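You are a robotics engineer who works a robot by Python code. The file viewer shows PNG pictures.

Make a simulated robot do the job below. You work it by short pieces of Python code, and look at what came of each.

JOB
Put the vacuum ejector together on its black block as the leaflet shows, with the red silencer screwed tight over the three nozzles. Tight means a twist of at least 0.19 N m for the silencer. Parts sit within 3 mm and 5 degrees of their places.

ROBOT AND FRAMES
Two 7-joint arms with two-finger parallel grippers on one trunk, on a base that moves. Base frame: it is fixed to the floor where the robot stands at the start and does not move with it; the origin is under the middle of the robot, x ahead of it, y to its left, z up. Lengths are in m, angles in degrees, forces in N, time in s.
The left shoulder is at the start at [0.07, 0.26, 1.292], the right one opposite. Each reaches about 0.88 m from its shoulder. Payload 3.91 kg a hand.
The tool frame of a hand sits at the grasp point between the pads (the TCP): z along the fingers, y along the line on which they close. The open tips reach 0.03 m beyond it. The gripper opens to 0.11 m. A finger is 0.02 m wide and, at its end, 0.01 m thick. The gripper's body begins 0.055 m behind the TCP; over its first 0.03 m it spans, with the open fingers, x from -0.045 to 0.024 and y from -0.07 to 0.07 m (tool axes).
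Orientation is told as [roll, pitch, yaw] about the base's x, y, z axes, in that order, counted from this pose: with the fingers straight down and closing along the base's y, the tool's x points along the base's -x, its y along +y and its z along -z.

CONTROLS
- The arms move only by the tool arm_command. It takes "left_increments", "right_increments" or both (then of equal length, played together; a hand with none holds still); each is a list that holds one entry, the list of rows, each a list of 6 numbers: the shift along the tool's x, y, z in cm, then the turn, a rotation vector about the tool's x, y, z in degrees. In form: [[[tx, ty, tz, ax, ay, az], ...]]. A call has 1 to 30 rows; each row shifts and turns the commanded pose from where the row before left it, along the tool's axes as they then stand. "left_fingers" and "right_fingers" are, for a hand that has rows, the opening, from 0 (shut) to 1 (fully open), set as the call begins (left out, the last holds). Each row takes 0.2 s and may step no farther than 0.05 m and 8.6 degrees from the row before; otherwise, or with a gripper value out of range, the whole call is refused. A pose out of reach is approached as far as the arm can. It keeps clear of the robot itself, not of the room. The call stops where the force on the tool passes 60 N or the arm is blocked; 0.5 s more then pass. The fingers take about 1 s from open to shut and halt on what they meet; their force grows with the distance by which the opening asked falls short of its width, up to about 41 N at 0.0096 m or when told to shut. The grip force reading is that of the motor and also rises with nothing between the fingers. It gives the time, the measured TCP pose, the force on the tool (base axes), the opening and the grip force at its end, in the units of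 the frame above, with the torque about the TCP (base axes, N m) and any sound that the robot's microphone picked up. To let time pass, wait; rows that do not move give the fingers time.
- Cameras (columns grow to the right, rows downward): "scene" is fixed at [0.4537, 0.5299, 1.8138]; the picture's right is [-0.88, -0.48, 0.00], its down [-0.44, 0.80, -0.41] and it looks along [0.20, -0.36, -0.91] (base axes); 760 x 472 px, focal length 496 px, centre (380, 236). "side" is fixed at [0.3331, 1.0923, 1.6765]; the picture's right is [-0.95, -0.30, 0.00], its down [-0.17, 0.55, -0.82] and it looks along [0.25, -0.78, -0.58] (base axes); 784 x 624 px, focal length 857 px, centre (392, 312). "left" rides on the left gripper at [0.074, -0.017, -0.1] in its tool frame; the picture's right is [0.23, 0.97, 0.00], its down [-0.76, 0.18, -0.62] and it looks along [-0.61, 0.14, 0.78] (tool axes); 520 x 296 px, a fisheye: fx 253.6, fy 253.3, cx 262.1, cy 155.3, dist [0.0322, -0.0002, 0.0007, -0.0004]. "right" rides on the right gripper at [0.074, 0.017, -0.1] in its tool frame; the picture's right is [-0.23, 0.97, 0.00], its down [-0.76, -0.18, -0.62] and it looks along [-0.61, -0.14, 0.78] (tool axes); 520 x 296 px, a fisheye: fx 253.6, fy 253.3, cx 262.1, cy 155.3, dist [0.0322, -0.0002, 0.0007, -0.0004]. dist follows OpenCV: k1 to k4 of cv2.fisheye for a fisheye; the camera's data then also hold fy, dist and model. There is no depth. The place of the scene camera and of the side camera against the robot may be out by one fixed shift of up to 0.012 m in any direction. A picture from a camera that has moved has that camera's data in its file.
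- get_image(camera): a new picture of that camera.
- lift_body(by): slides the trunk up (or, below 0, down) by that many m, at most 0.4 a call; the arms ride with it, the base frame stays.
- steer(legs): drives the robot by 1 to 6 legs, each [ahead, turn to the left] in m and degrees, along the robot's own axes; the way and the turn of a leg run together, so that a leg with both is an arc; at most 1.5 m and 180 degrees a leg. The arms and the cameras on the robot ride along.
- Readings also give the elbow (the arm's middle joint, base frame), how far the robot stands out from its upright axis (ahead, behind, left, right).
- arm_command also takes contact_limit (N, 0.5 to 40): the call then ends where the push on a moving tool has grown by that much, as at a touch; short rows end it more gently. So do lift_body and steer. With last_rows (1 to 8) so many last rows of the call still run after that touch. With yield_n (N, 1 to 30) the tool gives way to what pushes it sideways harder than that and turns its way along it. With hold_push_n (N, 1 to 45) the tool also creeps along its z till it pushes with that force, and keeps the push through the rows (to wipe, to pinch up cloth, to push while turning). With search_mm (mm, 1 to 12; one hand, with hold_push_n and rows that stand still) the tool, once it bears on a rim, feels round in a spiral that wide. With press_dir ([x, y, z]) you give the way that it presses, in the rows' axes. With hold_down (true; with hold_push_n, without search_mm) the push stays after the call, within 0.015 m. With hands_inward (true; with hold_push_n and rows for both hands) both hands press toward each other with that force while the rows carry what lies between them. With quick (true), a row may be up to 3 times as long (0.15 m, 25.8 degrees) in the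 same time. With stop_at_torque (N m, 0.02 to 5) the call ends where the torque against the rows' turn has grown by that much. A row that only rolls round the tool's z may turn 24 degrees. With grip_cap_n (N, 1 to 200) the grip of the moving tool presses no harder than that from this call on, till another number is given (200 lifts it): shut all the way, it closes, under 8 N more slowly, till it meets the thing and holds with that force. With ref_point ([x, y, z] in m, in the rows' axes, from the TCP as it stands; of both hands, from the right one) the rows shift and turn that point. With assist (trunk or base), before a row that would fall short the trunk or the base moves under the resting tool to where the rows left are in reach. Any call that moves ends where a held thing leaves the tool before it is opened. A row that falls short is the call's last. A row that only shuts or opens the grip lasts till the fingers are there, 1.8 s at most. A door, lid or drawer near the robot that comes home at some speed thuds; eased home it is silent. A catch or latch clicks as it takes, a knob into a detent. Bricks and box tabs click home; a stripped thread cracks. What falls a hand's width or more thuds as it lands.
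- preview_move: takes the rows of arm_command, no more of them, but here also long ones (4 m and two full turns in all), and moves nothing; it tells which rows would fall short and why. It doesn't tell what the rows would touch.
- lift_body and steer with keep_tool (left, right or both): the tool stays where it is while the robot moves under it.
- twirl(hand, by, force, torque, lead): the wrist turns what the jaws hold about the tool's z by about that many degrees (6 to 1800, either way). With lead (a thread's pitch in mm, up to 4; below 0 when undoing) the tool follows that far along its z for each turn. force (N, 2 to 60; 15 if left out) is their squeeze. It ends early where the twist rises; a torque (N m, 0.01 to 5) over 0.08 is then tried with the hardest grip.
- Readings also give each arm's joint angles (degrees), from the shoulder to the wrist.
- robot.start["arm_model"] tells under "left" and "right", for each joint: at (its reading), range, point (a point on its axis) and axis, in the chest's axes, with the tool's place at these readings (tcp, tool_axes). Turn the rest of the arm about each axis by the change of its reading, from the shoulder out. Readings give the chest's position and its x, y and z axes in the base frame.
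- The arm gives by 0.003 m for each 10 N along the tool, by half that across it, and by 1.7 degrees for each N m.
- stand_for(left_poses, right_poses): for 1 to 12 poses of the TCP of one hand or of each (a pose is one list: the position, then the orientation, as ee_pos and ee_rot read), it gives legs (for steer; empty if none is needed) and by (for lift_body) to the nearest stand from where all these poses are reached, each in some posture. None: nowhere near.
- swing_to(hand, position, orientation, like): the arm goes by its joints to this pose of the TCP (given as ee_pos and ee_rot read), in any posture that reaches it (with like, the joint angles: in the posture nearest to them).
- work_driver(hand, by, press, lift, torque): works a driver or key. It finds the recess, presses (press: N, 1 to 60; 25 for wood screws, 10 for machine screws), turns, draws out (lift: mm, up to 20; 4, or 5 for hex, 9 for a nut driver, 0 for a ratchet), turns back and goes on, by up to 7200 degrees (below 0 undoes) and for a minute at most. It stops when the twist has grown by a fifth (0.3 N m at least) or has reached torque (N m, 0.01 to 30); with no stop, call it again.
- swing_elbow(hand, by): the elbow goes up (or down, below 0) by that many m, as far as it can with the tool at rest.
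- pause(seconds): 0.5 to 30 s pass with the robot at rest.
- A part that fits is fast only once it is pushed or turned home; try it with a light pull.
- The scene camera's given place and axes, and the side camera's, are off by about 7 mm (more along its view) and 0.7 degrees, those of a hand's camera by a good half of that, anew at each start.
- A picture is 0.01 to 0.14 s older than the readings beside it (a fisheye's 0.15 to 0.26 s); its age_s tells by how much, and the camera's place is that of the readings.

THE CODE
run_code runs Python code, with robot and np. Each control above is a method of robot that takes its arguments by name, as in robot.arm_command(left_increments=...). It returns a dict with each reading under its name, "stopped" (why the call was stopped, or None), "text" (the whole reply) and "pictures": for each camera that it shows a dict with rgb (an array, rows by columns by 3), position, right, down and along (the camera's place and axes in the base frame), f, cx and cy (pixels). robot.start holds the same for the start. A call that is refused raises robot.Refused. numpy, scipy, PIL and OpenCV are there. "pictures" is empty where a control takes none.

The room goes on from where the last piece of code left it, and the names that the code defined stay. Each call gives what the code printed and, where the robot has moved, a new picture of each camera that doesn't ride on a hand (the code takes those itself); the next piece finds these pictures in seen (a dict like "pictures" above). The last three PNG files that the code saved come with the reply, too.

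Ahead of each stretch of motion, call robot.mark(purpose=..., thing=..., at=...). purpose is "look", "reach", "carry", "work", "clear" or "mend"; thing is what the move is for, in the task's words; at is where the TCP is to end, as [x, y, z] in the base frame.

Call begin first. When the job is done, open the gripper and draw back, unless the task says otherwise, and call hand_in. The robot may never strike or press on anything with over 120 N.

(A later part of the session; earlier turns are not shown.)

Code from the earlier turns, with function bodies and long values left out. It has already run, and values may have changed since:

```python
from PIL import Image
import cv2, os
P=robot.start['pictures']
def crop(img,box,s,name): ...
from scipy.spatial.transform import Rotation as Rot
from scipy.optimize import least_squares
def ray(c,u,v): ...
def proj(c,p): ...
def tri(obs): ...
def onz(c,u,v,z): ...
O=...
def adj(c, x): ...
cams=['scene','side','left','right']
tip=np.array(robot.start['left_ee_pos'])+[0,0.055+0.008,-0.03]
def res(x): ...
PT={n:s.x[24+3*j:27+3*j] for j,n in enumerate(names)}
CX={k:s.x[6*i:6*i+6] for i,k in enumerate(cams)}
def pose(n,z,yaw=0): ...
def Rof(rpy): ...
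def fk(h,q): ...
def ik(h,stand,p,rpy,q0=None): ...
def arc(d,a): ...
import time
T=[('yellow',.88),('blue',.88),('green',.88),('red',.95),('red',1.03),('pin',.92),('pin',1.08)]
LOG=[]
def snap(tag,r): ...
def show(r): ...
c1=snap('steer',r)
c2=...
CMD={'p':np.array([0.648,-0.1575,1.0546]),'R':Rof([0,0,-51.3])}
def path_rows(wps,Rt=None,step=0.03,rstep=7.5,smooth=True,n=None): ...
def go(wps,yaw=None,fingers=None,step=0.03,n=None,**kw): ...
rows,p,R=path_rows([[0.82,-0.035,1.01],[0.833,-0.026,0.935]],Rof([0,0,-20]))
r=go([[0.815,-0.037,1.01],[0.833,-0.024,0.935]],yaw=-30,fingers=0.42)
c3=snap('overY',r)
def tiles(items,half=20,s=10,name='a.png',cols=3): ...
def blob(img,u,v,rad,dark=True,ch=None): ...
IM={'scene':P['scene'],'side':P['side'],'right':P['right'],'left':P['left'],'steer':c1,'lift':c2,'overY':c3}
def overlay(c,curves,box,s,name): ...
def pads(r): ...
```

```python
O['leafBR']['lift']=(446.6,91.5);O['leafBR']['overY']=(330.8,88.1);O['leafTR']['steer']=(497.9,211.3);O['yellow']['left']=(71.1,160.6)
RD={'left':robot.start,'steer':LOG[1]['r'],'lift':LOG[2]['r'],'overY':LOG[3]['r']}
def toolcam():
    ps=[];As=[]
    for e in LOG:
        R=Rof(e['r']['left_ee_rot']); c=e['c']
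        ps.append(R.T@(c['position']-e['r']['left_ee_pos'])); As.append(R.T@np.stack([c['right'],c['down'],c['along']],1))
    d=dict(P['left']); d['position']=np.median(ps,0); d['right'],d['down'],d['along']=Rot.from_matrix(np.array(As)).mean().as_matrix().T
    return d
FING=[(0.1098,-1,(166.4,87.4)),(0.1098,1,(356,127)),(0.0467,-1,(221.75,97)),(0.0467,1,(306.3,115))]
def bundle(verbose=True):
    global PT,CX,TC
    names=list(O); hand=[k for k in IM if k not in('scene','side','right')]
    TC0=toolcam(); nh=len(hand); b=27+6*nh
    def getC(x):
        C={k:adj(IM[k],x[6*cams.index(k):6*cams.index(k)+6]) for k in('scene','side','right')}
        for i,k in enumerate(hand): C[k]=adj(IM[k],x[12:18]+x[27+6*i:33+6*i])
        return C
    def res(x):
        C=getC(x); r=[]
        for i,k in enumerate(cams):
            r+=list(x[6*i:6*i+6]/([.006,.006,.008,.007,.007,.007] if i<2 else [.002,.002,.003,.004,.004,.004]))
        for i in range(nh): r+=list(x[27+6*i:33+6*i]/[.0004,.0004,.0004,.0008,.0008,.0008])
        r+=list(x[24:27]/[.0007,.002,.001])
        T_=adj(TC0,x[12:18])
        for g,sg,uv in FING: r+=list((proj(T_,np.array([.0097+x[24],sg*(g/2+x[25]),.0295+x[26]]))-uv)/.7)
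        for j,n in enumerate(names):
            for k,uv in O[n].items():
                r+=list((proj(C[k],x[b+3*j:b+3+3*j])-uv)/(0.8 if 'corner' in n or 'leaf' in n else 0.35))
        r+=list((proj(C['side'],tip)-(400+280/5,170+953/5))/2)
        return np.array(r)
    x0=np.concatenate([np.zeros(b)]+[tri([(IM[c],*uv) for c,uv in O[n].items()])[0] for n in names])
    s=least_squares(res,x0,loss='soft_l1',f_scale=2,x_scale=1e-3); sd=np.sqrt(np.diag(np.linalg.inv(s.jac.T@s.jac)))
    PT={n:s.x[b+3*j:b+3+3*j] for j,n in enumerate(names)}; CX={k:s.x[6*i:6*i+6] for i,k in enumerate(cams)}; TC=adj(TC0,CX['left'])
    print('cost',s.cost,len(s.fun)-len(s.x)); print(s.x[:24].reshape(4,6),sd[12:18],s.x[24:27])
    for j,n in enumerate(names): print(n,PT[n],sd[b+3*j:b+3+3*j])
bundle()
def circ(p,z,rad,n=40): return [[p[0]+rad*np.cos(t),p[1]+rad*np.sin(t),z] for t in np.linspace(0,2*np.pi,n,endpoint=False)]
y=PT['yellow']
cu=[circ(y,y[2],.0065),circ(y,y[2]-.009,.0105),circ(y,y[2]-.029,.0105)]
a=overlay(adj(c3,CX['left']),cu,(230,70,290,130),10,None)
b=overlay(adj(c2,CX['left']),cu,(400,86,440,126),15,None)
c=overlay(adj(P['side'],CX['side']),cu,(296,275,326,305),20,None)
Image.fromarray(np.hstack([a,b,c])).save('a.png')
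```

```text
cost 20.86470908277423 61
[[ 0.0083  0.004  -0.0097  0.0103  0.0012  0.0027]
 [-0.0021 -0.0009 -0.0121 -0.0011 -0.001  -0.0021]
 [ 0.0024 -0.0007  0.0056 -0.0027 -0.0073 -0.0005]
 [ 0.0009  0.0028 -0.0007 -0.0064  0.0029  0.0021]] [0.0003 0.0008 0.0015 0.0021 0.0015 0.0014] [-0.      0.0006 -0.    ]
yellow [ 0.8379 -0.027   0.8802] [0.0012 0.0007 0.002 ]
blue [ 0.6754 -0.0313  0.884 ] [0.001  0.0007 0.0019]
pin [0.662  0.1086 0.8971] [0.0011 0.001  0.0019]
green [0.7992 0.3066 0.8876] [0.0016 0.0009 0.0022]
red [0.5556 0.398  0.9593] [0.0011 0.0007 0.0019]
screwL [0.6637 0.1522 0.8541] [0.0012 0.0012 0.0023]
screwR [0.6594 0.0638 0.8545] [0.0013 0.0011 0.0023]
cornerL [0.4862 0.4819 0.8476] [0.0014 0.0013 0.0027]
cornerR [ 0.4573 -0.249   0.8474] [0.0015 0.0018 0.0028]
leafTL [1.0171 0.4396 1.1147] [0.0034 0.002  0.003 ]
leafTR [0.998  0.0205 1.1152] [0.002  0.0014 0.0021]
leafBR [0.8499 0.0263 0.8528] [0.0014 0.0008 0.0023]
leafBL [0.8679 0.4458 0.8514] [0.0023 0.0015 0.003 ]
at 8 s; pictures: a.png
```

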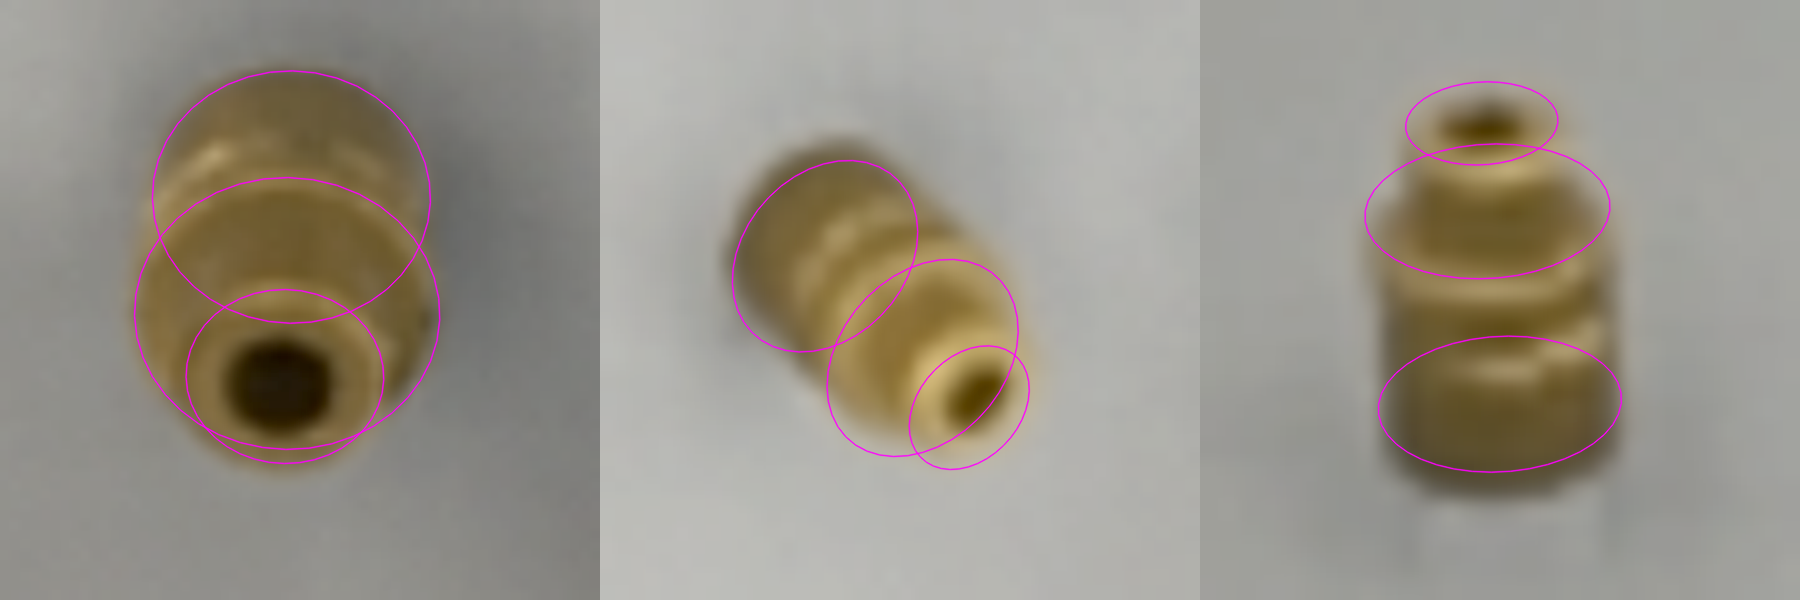

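```python
CMD['p']=np.array(r['left_ee_pos'])
robot.mark(purpose='reach',thing='yellow nozzle',at=[0.838,-0.027,0.884])
r=go([[0.8378,-0.027,0.91],[0.8378,-0.027,0.884]],step=0.015)
def rec(tag,r):
    time.sleep(0.3)
    c=snap(tag,r); IM[tag]=c; RD[tag]=LOG[-1]['r']; return c
c4=rec('atY',r)
uv=proj(adj(c4,CX['left']),PT['yellow']); O['yellow']['atY']=blob(c4['rgb'],*uv,7); print(uv,O['yellow']['atY'])
bundle()
y=PT['yellow']; print('in tool',Rof(r['left_ee_rot']).T@(y-r['left_ee_pos']))
cu=[circ(y,y[2],.0065),circ(y,y[2]-.009,.0105),circ(y,y[2]-.031,.0105)]
a=overlay(adj(c4,CX['left']),cu+pads(r),(190,75,340,185),8,'a.png')
```

```text
stopped None
t 9.7
left_ee_pos [0.8402, -0.0269, 0.8851]
left_ee_rot [0.1, 0.1, -30.0]
left_ft_force [0.2, -1.1, 0.1]
left_moment [0.02, -0.02, 0.02]
left_finger_gap 0.0467
left_grasp_force 0.1
left_joint angles [-57.4, 125.4, 20.8, 77.9, -52.2, 26.0, 132.2]
chest position [0.0541, -0.0253, 1.1615]
cmd [ 0.8378 -0.027   0.884 ] diff mm [2.4 0.1 1.1]
[259.2642 142.6306] (np.float64(262.0164524599226), np.float64(137.67175925925926))
cost 27.79525815184842 63
[[ 0.0078  0.0034 -0.0091  0.0089  0.0019  0.0011]
 [-0.0023 -0.0013 -0.0122 -0.0021 -0.0008 -0.0045]
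 [ 0.0022 -0.      0.006   0.0011 -0.0059 -0.0015]
 [ 0.0009  0.0026 -0.0006 -0.0059  0.003   0.0015]] [0.0003 0.0008 0.0015 0.0021 0.0014 0.0014] [-0.0001  0.0006 -0.    ]
yellow [ 0.8376 -0.0261  0.879 ] [0.0013 0.0006 0.002 ]
blue [ 0.6751 -0.0308  0.8832] [0.001  0.0007 0.0019]
pin [0.6616 0.1091 0.8964] [0.0011 0.0009 0.0019]
green [0.7986 0.307  0.8863] [0.0016 0.0009 0.0022]
red [0.5551 0.3982 0.9587] [0.0011 0.0007 0.0019]
screwL [0.6632 0.1525 0.8532] [0.0013 0.0012 0.0023]
screwR [0.659  0.0642 0.8537] [0.0013 0.001  0.0023]
cornerL [0.4854 0.482  0.8471] [0.0014 0.0012 0.0027]
cornerR [ 0.4571 -0.2488  0.8468] [0.0015 0.0018 0.0028]
leafTL [1.0171 0.4401 1.113 ] [0.0034 0.002  0.003 ]
leafTR [0.9983 0.0212 1.1139] [0.002  0.0014 0.0021]
leafBR [0.8495 0.0272 0.8519] [0.0015 0.0008 0.0023]
leafBL [0.8672 0.4463 0.8499] [0.0024 0.0015 0.003 ]
in tool [ 0.0027 -0.0007  0.0061]
at 10 s; pictures: scene, side, a.png
```

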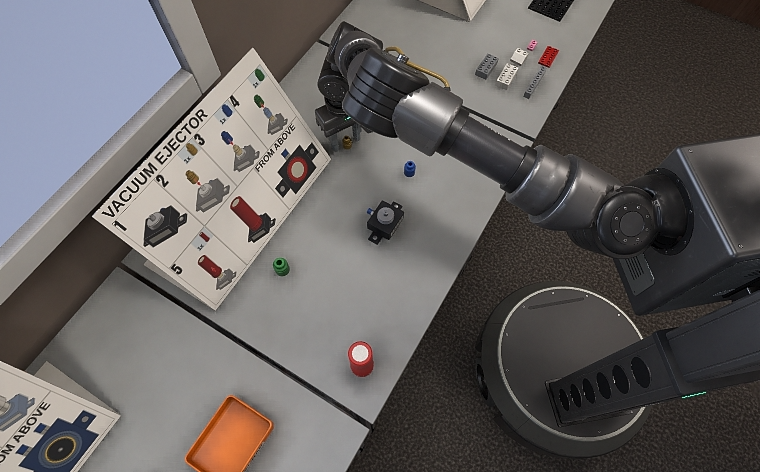

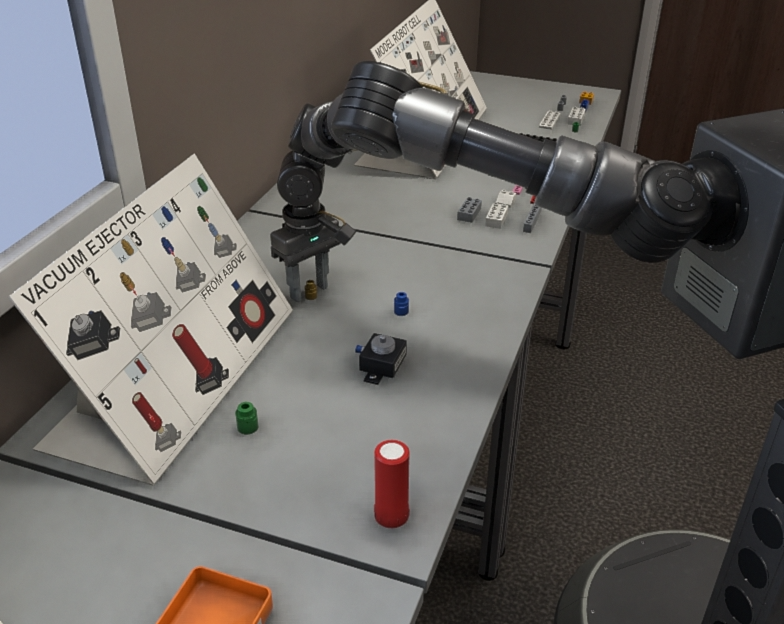

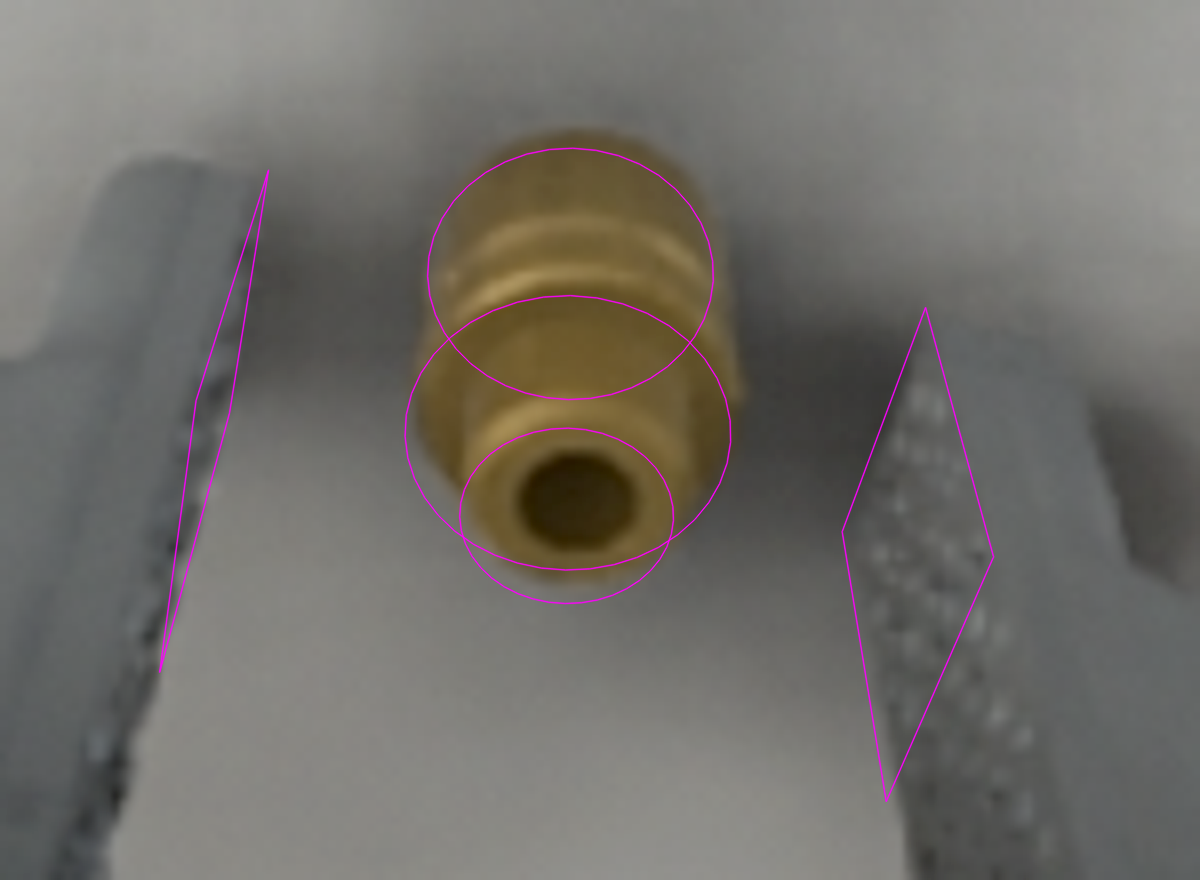

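```python
def tool(d): return CMD['p']+CMD['R']@np.array(d)
def toolpt(u,v,z): return onz(TC,u,v,z)
print(toolpt(*O['yellow']['atY'],0.0061))
CMD['p']=np.array(r['left_ee_pos'])-[0.0008,0,0]
r=go([tool([0.003,0,0.001])],n=1)
c5=rec('atY2',r); uv=blob(c5['rgb'],261,142,7); O['yellow']['atY2']=uv; print(uv,toolpt(*uv,r['left_ee_pos'][2]-PT['yellow'][2]))
r=robot.arm_command(left_increments=[[[0]*6]],left_fingers=0.0); show(r)
time.sleep(.3); c6=snap('gripY',r); uv=blob(c6['rgb'],*uv,7); print(uv,toolpt(*uv,r['left_ee_pos'][2]-PT['yellow'][2]))
a=overlay(adj(c6,CX['left']),pads(r),(190,75,340,185),8,'a.png')
```

```text
[ 0.0042 -0.0004  0.0061]
stopped None
t 10.3
left_ee_pos [0.8369, -0.0257, 0.8837]
left_ee_rot [0.1, 0.0, -30.0]
left_ft_force [-0.3, -0.1, -0.4]
left_moment [0.01, 0.01, 0.02]
left_finger_gap 0.0467
left_grasp_force 0.0
left_joint angles [-57.1, 125.0, 20.8, 78.8, -52.2, 25.4, 132.5]
chest position [0.0539, -0.0252, 1.1615]
cmd [ 0.8368 -0.0254  0.8841] diff mm [ 0.0981 -0.3    -0.4   ]
(np.float64(262.0535907434817), np.float64(144.68159370374588)) [0.0012 0.0003 0.0047]
stopped None
t 11.1
left_ee_pos [0.8372, -0.0258, 0.8834]
left_ee_rot [0.1, 0.0, -30.0]
left_ft_force [-0.1, 0.4, 0.7]
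left_moment [-0.03, 0.01, 0.02]
left_finger_gap 0.02
left_grasp_force 40.9
left_joint angles [-57.2, 125.0, 20.8, 78.6, -52.2, 25.5, 132.4]
chest position [0.0539, -0.0254, 1.1615]
(np.float64(261.939027698458), np.float64(145.54022701313536)) [0.0009 0.0003 0.0044]
at 11 s; pictures: scene, side, a.png
```

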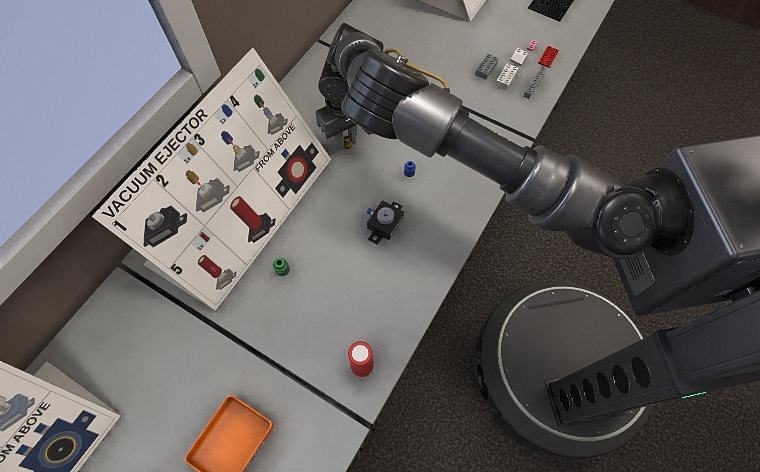

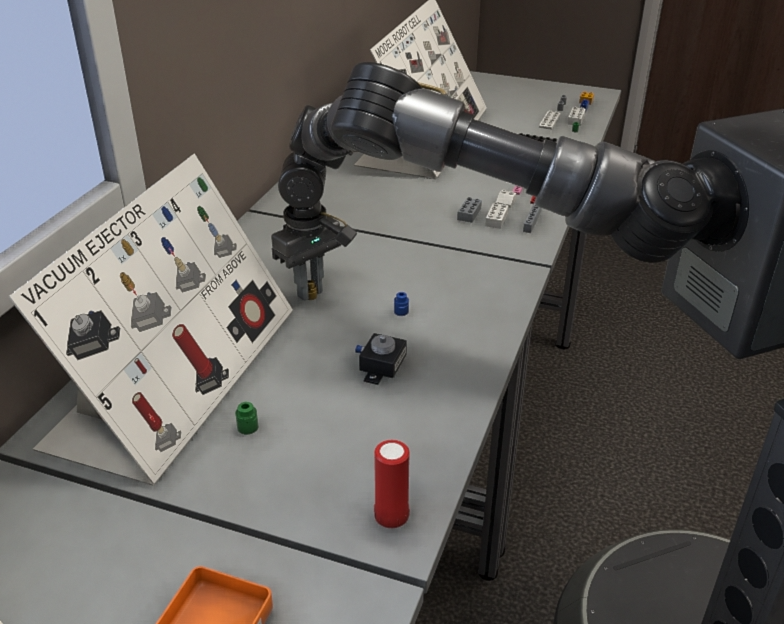

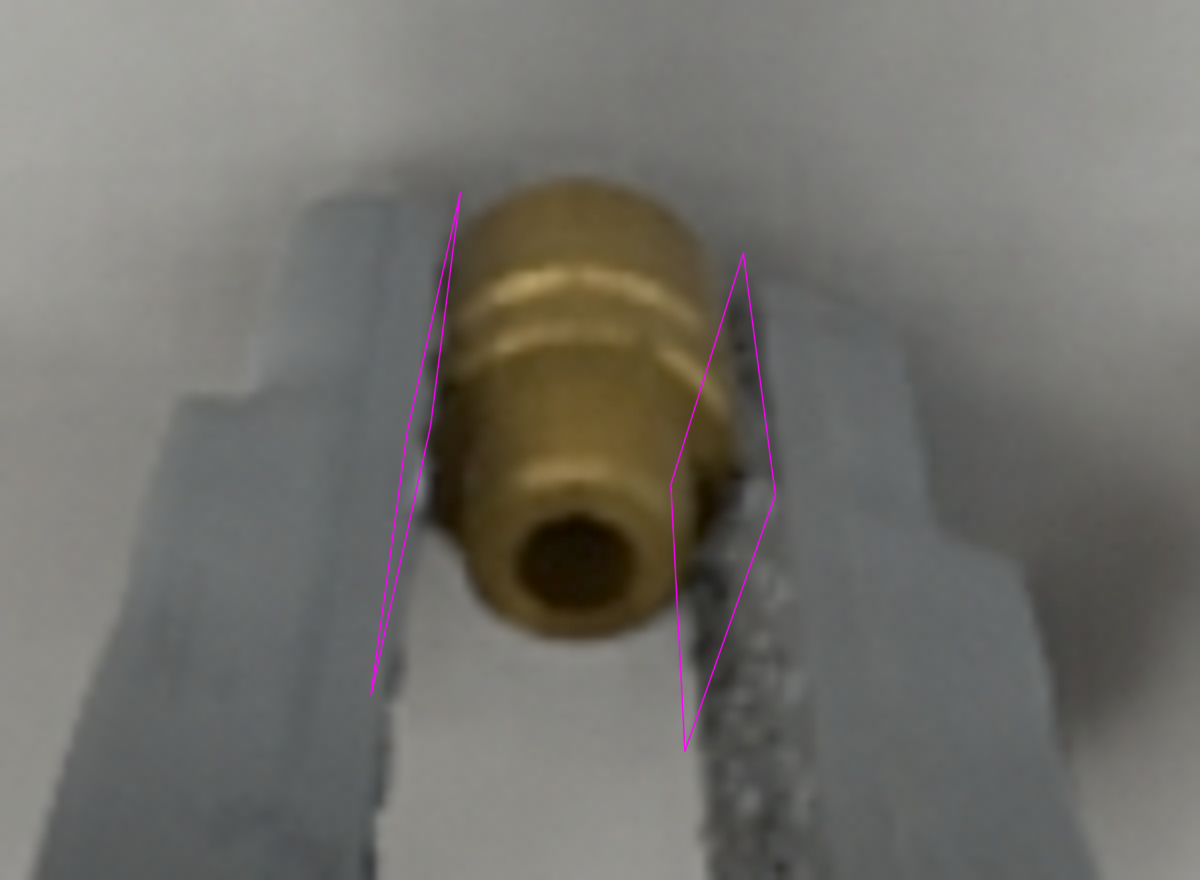

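```python
robot.mark(purpose='carry',thing='yellow nozzle',at=[0.662,0.109,0.924])
p=CMD['p'].copy()
r=go([p+[0,0,0.06],[0.75,0.045,0.985],[0.6622,0.1084,0.968]])
c7=rec('overPin',r); uv=blob(c7['rgb'],262,145.5,7); print(uv)
y=PT['pin']
cu=[circ(y,y[2],.0045),circ(y,y[2]-.008,.018)]
overlay(adj(c7,CX['left']),cu,(200,20,330,165),8,'a.png')
overlay(adj(c7,CX['left']),[],(200,20,330,165),8,'b.png')
```

```text
stopped None
t 13.9
left_ee_pos [0.6602, 0.1072, 0.9686]
left_ee_rot [0.1, -0.1, -30.0]
left_ft_force [-0.5, 0.4, -1.0]
left_moment [-0.05, 0.02, 0.02]
left_finger_gap 0.0199
left_grasp_force 40.9
left_joint angles [14.3, 116.3, -27.0, 127.6, -65.7, 13.6, 142.4]
chest position [0.0534, -0.0248, 1.1605]
cmd [0.6622 0.1084 0.968 ] diff mm [-2.  -1.2  0.6]
(np.float64(262.1305644982238), np.float64(145.38726687388987))
at 14 s; pictures: scene, side, a.png, b.png
```

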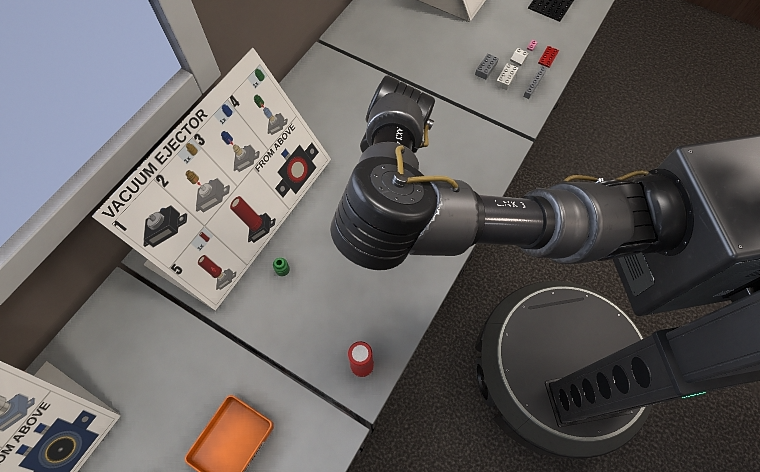

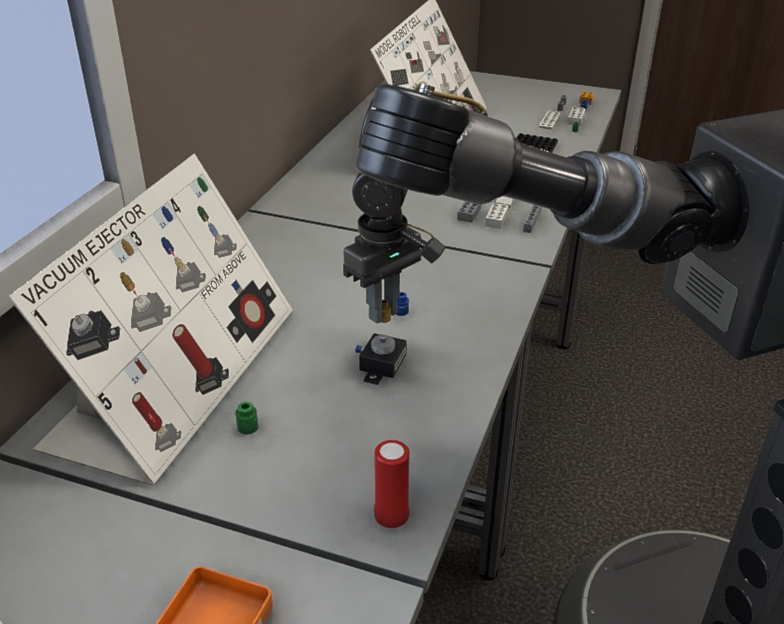

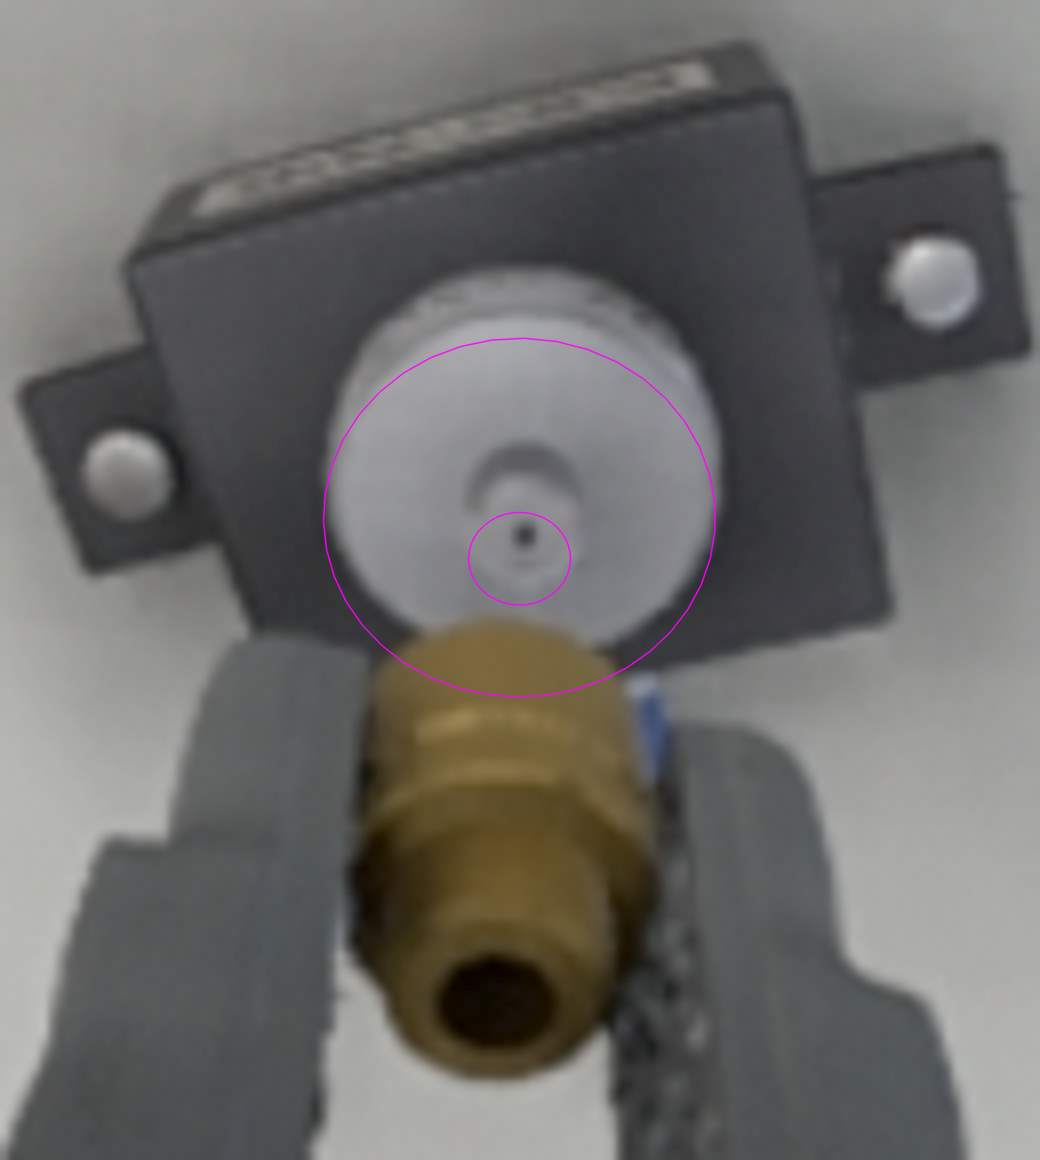

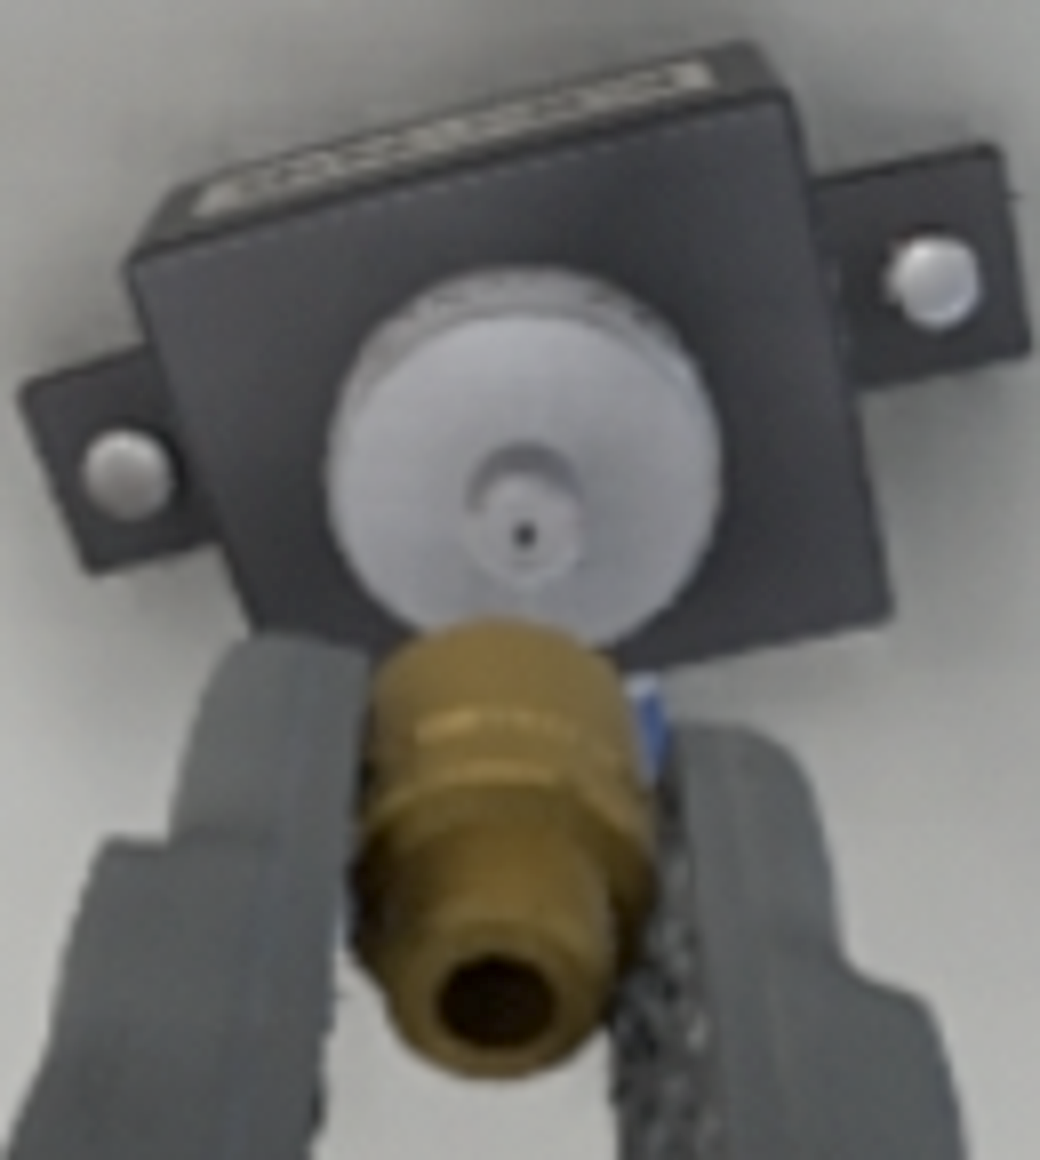

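```python
O['pin']['overPin']=blob(c7['rgb'],200+525/8,20+535/8,1.8)
O['screwL']['overPin']=blob(c7['rgb'],200+937/8,20+283/8,5.5,dark=False)
O['screwR']['overPin']=blob(c7['rgb'],200+128/8,20+475/8,5.5,dark=False)
print([O[n]['overPin'] for n in('pin','screwL','screwR')])
uv=proj(adj(c7,CX['left']),PT['blue']); print('blue',uv); 
HELD=[(262.0,145.45,0.0044)]
def bundle(pr=None):
    global PT,CX,TC,CA,PX
    names=list(O); hand=[k for k in IM if k not in('scene','side','right')]
    TC0=toolcam(); nh=len(hand); b=27+6*nh
    def getC(x):
        C={k:adj(IM[k],x[6*cams.index(k):6*cams.index(k)+6]) for k in('scene','side','right')}
        for i,k in enumerate(hand): C[k]=adj(IM[k],x[12:18]+x[27+6*i:33+6*i])
        return C
    def res(x):
        C=getC(x); r=[]
        for i,k in enumerate(cams):
            r+=list(x[6*i:6*i+6]/([.006,.006,.009,.007,.007,.007] if i<2 else [.002,.002,.004,.004,.004,.004]))
        for i in range(nh): r+=list(x[27+6*i:33+6*i]/[.0007,.0007,.0007,.001,.001,.001])
        r+=list(x[24:27]/[.0007,.002,.001])
        T_=adj(TC0,x[12:18])
        for g,sg,uv in FING: r+=list((proj(T_,np.array([.0097+x[24],sg*(g/2+x[25]),.0295+x[26]]))-uv)/.7)
        for u,v,z in HELD: r.append(onz(T_,u,v,z)[1]/.0002)
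        for j,n in enumerate(names):
            for k,uv in O[n].items():
                r+=list((proj(C[k],x[b+3*j:b+3+3*j])-uv)/(0.8 if 'corner' in n or 'leaf' in n else 0.3))
        r+=list((proj(C['side'],tip)-(400+280/5,170+953/5))/2)
        return np.array(r)
    x0=np.concatenate([np.zeros(b)]+[tri([(IM[c],*uv) for c,uv in O[n].items()])[0] for n in names])
    s=least_squares(res,x0,loss='soft_l1',f_scale=2,x_scale=1e-3); sd=np.sqrt(np.diag(np.linalg.inv(s.jac.T@s.jac)))
    PT={n:s.x[b+3*j:b+3+3*j] for j,n in enumerate(names)}; CX={k:s.x[6*i:6*i+6] for i,k in enumerate(cams)}; TC=adj(TC0,CX['left']); CA=getC(s.x)
    print('cost',s.cost,len(s.fun)-len(s.x)); print(s.x[12:18],sd[12:18],s.x[24:27])
    for j,n in enumerate(names):
        if 'leaf' not in n: print(n,PT[n],sd[b+3*j:b+3+3*j])
def intool(k,p):
    c=CA[k]; A=np.stack([c['right'],c['down'],c['along']],1); B=np.stack([TC['right'],TC['down'],TC['along']],1)
    return TC['position']+B@A.T@(p-c['position'])
bundle()
print('pin in tool',intool('overPin',PT['pin']),'yellow',intool('atY2',PT['yellow']))
zt=intool('atY2',PT['yellow'])[2]; print(toolpt(262.1,145.4,zt))
crop(c7['rgb'],(0,0,520,296),2.5,'c.png')
```

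```text
[(np.float64(265.6604916897507), np.float64(86.97870498614958)), (np.float64(317.0558377896613), np.float64(55.04209001782531)), (np.float64(215.4835687960688), np.float64(77.68396805896806))]
blue [127.5343 141.5923]
cost 30.9079626759407 72
[ 0.0019 -0.0009  0.0068  0.0006 -0.0049 -0.0014] [0.0003 0.0008 0.0015 0.0021 0.0016 0.0016] [-0.0002  0.0005  0.0003]
yellow [ 0.8369 -0.0257  0.8781] [0.0013 0.0007 0.0019]
blue [ 0.6746 -0.0307  0.8822] [0.001  0.0007 0.0019]
pin [0.6611 0.1093 0.8957] [0.0011 0.0007 0.0019]
green [0.7976 0.3075 0.886 ] [0.0015 0.0009 0.0021]
red [0.5542 0.3983 0.9586] [0.0011 0.0008 0.0018]
screwL [0.6616 0.1542 0.8542] [0.0011 0.0006 0.0019]
screwR [0.6573 0.0648 0.8524] [0.0011 0.0008 0.0021]
cornerL [0.4845 0.4822 0.8472] [0.0014 0.0013 0.0027]
cornerR [ 0.4564 -0.2487  0.846 ] [0.0015 0.0017 0.0027]
pin in tool [0.0028 0.0019 0.0728] yellow [0.0002 0.0003 0.0063]
[-0.0002  0.0005  0.0063]
at 14 s; pictures: c.png
```

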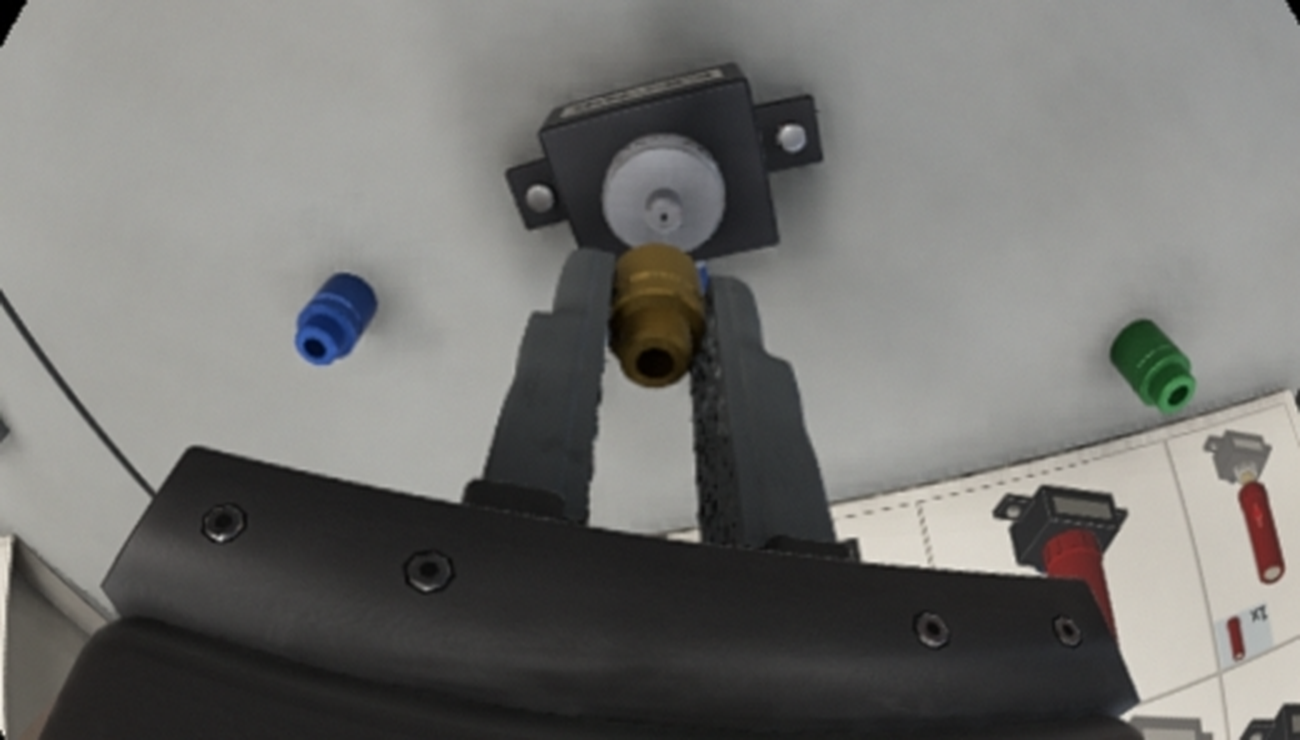

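```python
O['blue']['overPin']=blob(c7['rgb'],315/2.5,348/2.5,3.5)
O['green']['overPin']=blob(c7['rgb'],1178/2.5,395/2.5,3.3)
O['screwR']['overPin']=(200+128/8,20+475/8); O['screwL']['overPin']=(200+936/8,20+283/8)
bundle()
pt=intool('overPin',PT['pin']); zt=intool('atY2',PT['yellow'])[2]; nt=toolpt(262.1,145.4,zt); print(pt,nt)
d=pt-nt; d[2]-=0.0315+0.004; print(d)
r=go([tool([d[0],d[1],0.012]),tool(d)],step=0.012)
c8=rec('nearPin',r)
cc=adj(c8,CX['left'])
it=[]
for n,rad,dk in(('blue',4,True),('green',3.4,True),('screwL',6.5,False),('screwR',6.5,False)):
    uv=proj(cc,PT[n]); b=blob(c8['rgb'],*uv,rad,dk); print(n,uv,b); it.append((c8['rgb'],*b))
    if dk: O[n]['nearPin']=b
tiles(it,half=15,s=16,cols=2)
overlay(cc,[circ(PT['pin'],PT['pin'][2]-.008,.018)],(190,30,340,165),8,'b.png')
sd_=robot.get_image(camera='side')['pictures']['side']; crop(sd_['rgb'],(350,295,420,385),12,'c.png')
```

```text
cost 34.143956647349015 76
[ 0.0019 -0.0009  0.0069  0.0012 -0.005  -0.0014] [0.0003 0.0008 0.0015 0.0021 0.0016 0.0015] [-0.0002  0.0004  0.0004]
yellow [ 0.8366 -0.0257  0.8785] [0.0013 0.0007 0.0019]
blue [ 0.6742 -0.0308  0.8829] [0.001  0.0007 0.0018]
pin [0.6609 0.1094 0.8965] [0.001  0.0006 0.0018]
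green [0.7955 0.3085 0.8881] [0.0013 0.0008 0.0018]
red [0.5537 0.3982 0.9599] [0.0011 0.0008 0.0017]
screwL [0.6616 0.1539 0.8548] [0.001  0.0006 0.0018]
screwR [0.6584 0.0651 0.8534] [0.0011 0.0007 0.002 ]
cornerL [0.484  0.4815 0.8489] [0.0013 0.0013 0.0025]
cornerR [ 0.4571 -0.2487  0.8469] [0.0014 0.0017 0.0026]
[0.0034 0.0018 0.0714] [0.0001 0.0004 0.006 ]
[0.0033 0.0014 0.03  ]
stopped None
t 15.2
left_ee_pos [0.6586, 0.1092, 0.938]
left_ee_rot [0.1, 0.0, -30.0]
left_ft_force [-0.5, 0.2, -0.4]
left_moment [0.01, 0.01, -0.04]
left_finger_gap 0.0199
left_grasp_force 41.4
left_joint angles [14.0, 113.3, -30.5, 127.8, -64.5, 9.0, 142.1]
chest position [0.0537, -0.0249, 1.1605]
cmd [0.66   0.1112 0.938 ] diff mm [-1.4263 -2.0274 -0.0217]
blue [111.361 164.92 ] (np.float64(111.74100997935307), np.float64(166.48180488644184))
green [482.8599 179.6468] (np.float64(481.3148194583751), np.float64(181.65082748244734))
screwL [320.8358  72.2979] (np.float64(320.0507145377558), np.float64(75.52702011291461))
screwR [206.7713  99.2965] (np.float64(206.4784342643872), np.float64(100.47578557669155))
at 15 s; pictures: scene, side, a.png, b.png, c.png
```

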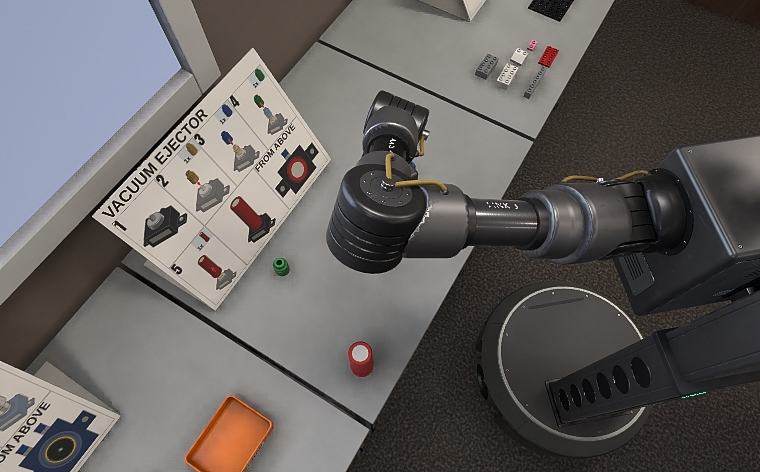

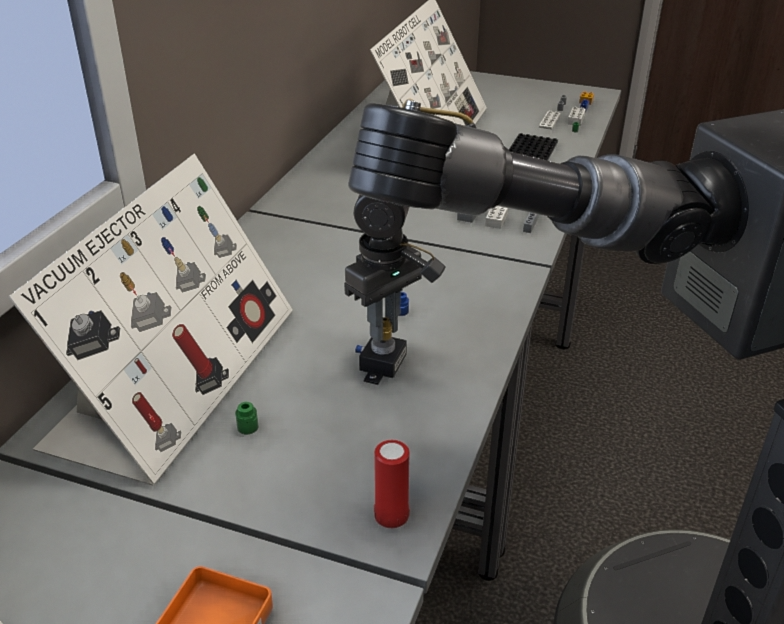

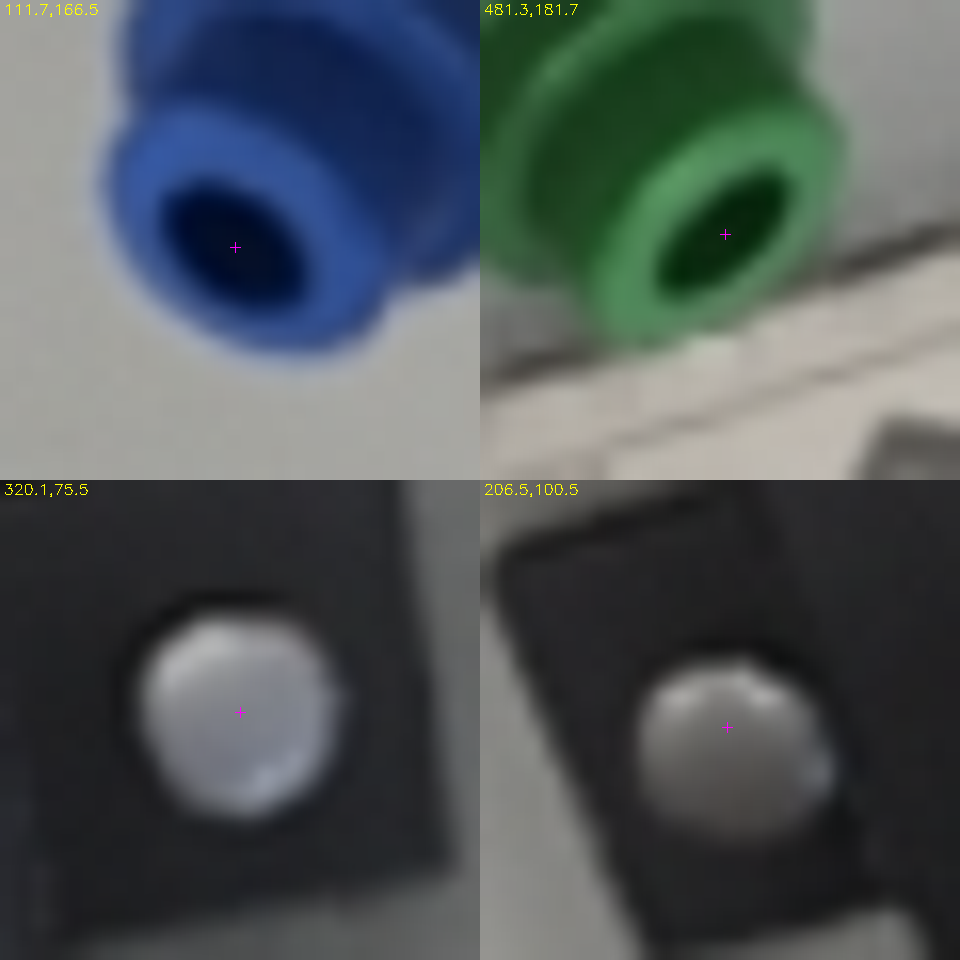

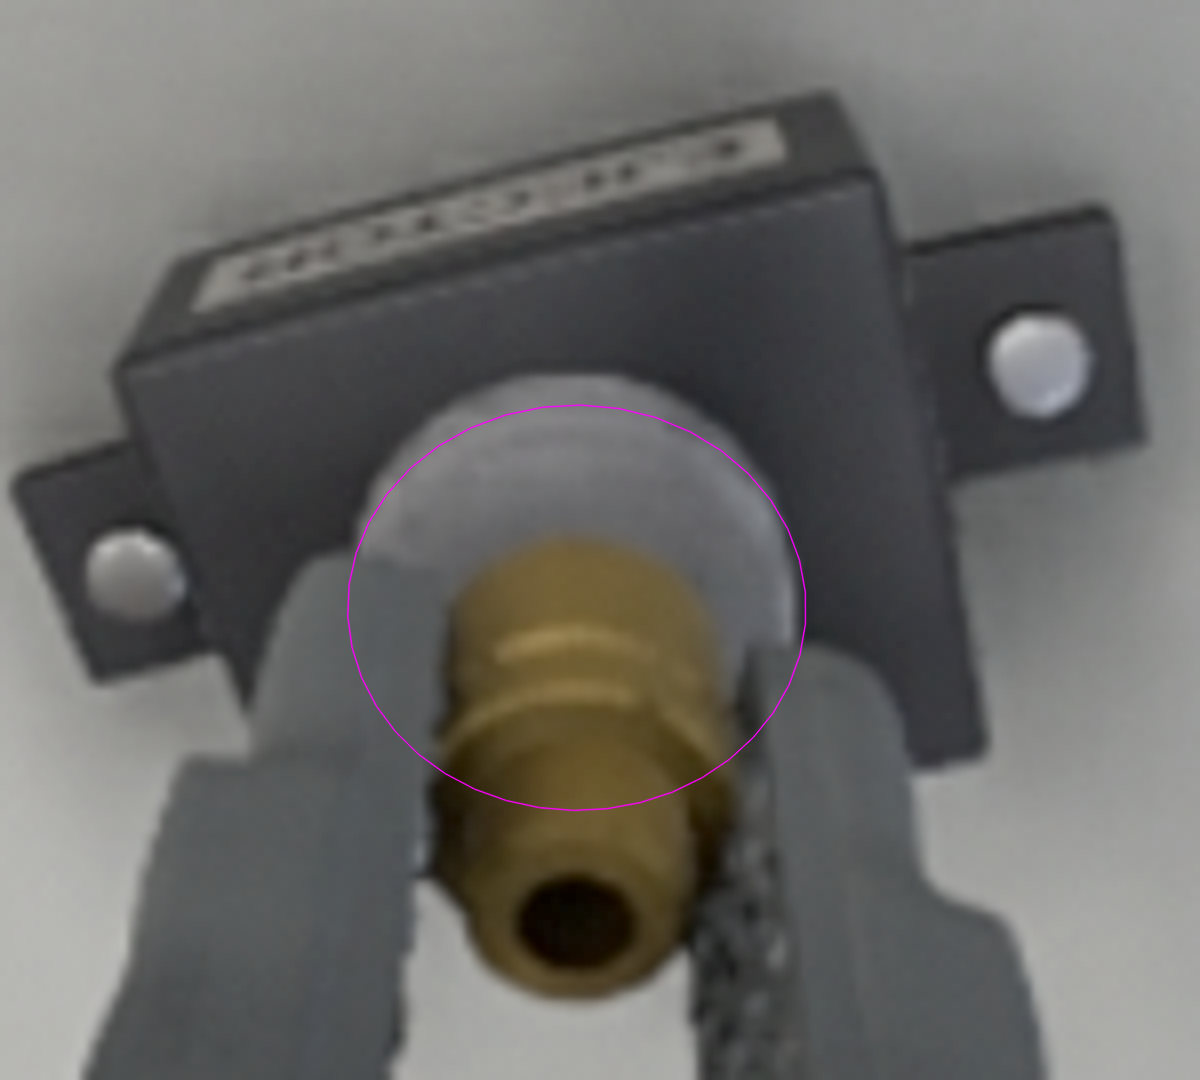

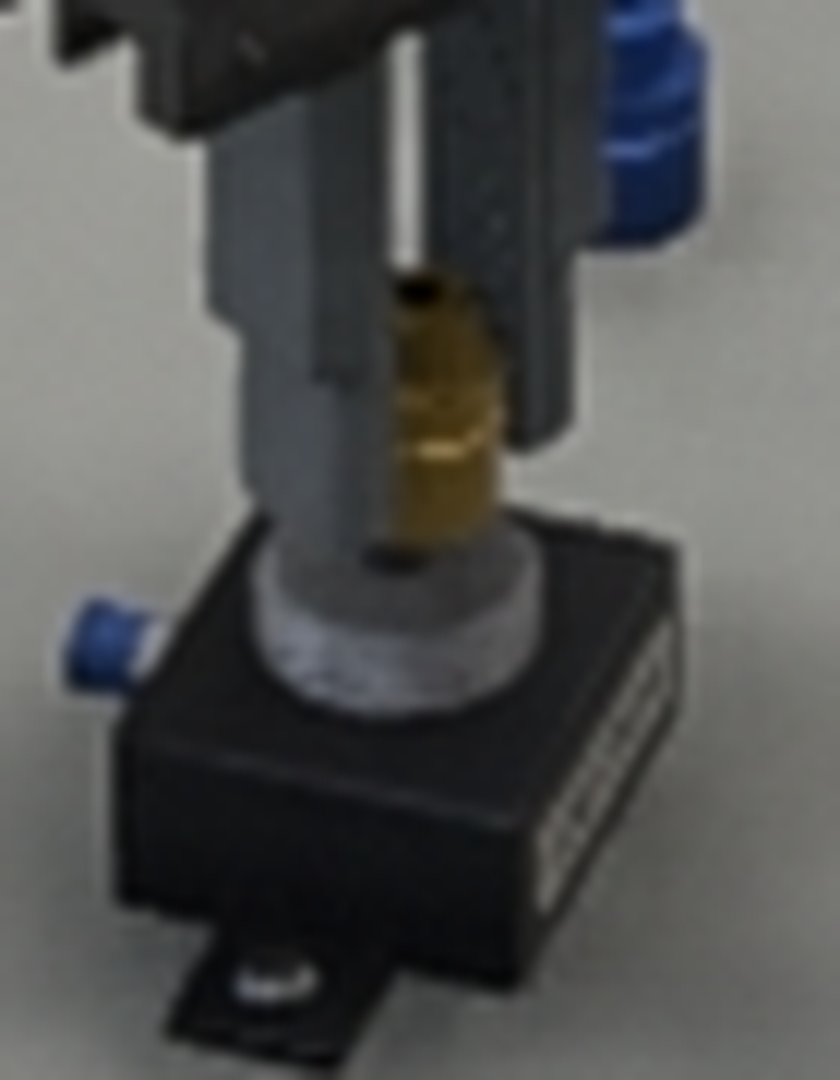

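```python
O['screwL']['nearPin']=(320.05,75.6); O['screwR']['nearPin']=(206.9,101.9)
bundle()
pt=intool('nearPin',PT['pin']); zt=intool('atY2',PT['yellow'])[2]; nt=toolpt(262.1,145.4,zt); print(pt,nt, CMD['R']@(pt-nt))
print(proj(CA['side'],np.array([*PT['pin'][:2],0.938-zt])), proj(CA['side'],PT['pin']), O['pin']['side'], (350+417/12,295+291/12))
```

```text
cost 38.469367870075345 84
[ 0.0019 -0.001   0.0063  0.0004 -0.0049 -0.0014] [0.0003 0.0008 0.0015 0.002  0.0015 0.0015] [-0.0002  0.0005  0.0004]
yellow [ 0.8365 -0.0256  0.8791] [0.0012 0.0006 0.0019]
blue [ 0.6742 -0.0307  0.8833] [0.0009 0.0007 0.0017]
pin [0.6612 0.1093 0.8968] [0.001  0.0006 0.0017]
green [0.796  0.3081 0.8883] [0.0012 0.0007 0.0017]
red [0.5541 0.3981 0.9599] [0.001  0.0007 0.0017]
screwL [0.6621 0.1536 0.855 ] [0.001  0.0006 0.0017]
screwR [0.6588 0.065  0.8538] [0.001  0.0007 0.002 ]
cornerL [0.4846 0.4815 0.849 ] [0.0013 0.0012 0.0025]
cornerR [ 0.4572 -0.2485  0.847 ] [0.0014 0.0017 0.0025]
[-0.0033  0.0006  0.04  ] [0.0002 0.0004 0.0058] [ 0.0032 -0.0015 -0.0342]
[382.7088 318.5611] [382.7573 337.4454] (383.1, 337.75) (384.75, 319.25)
at 15 s; pictures: none, as the robot has not moved
```

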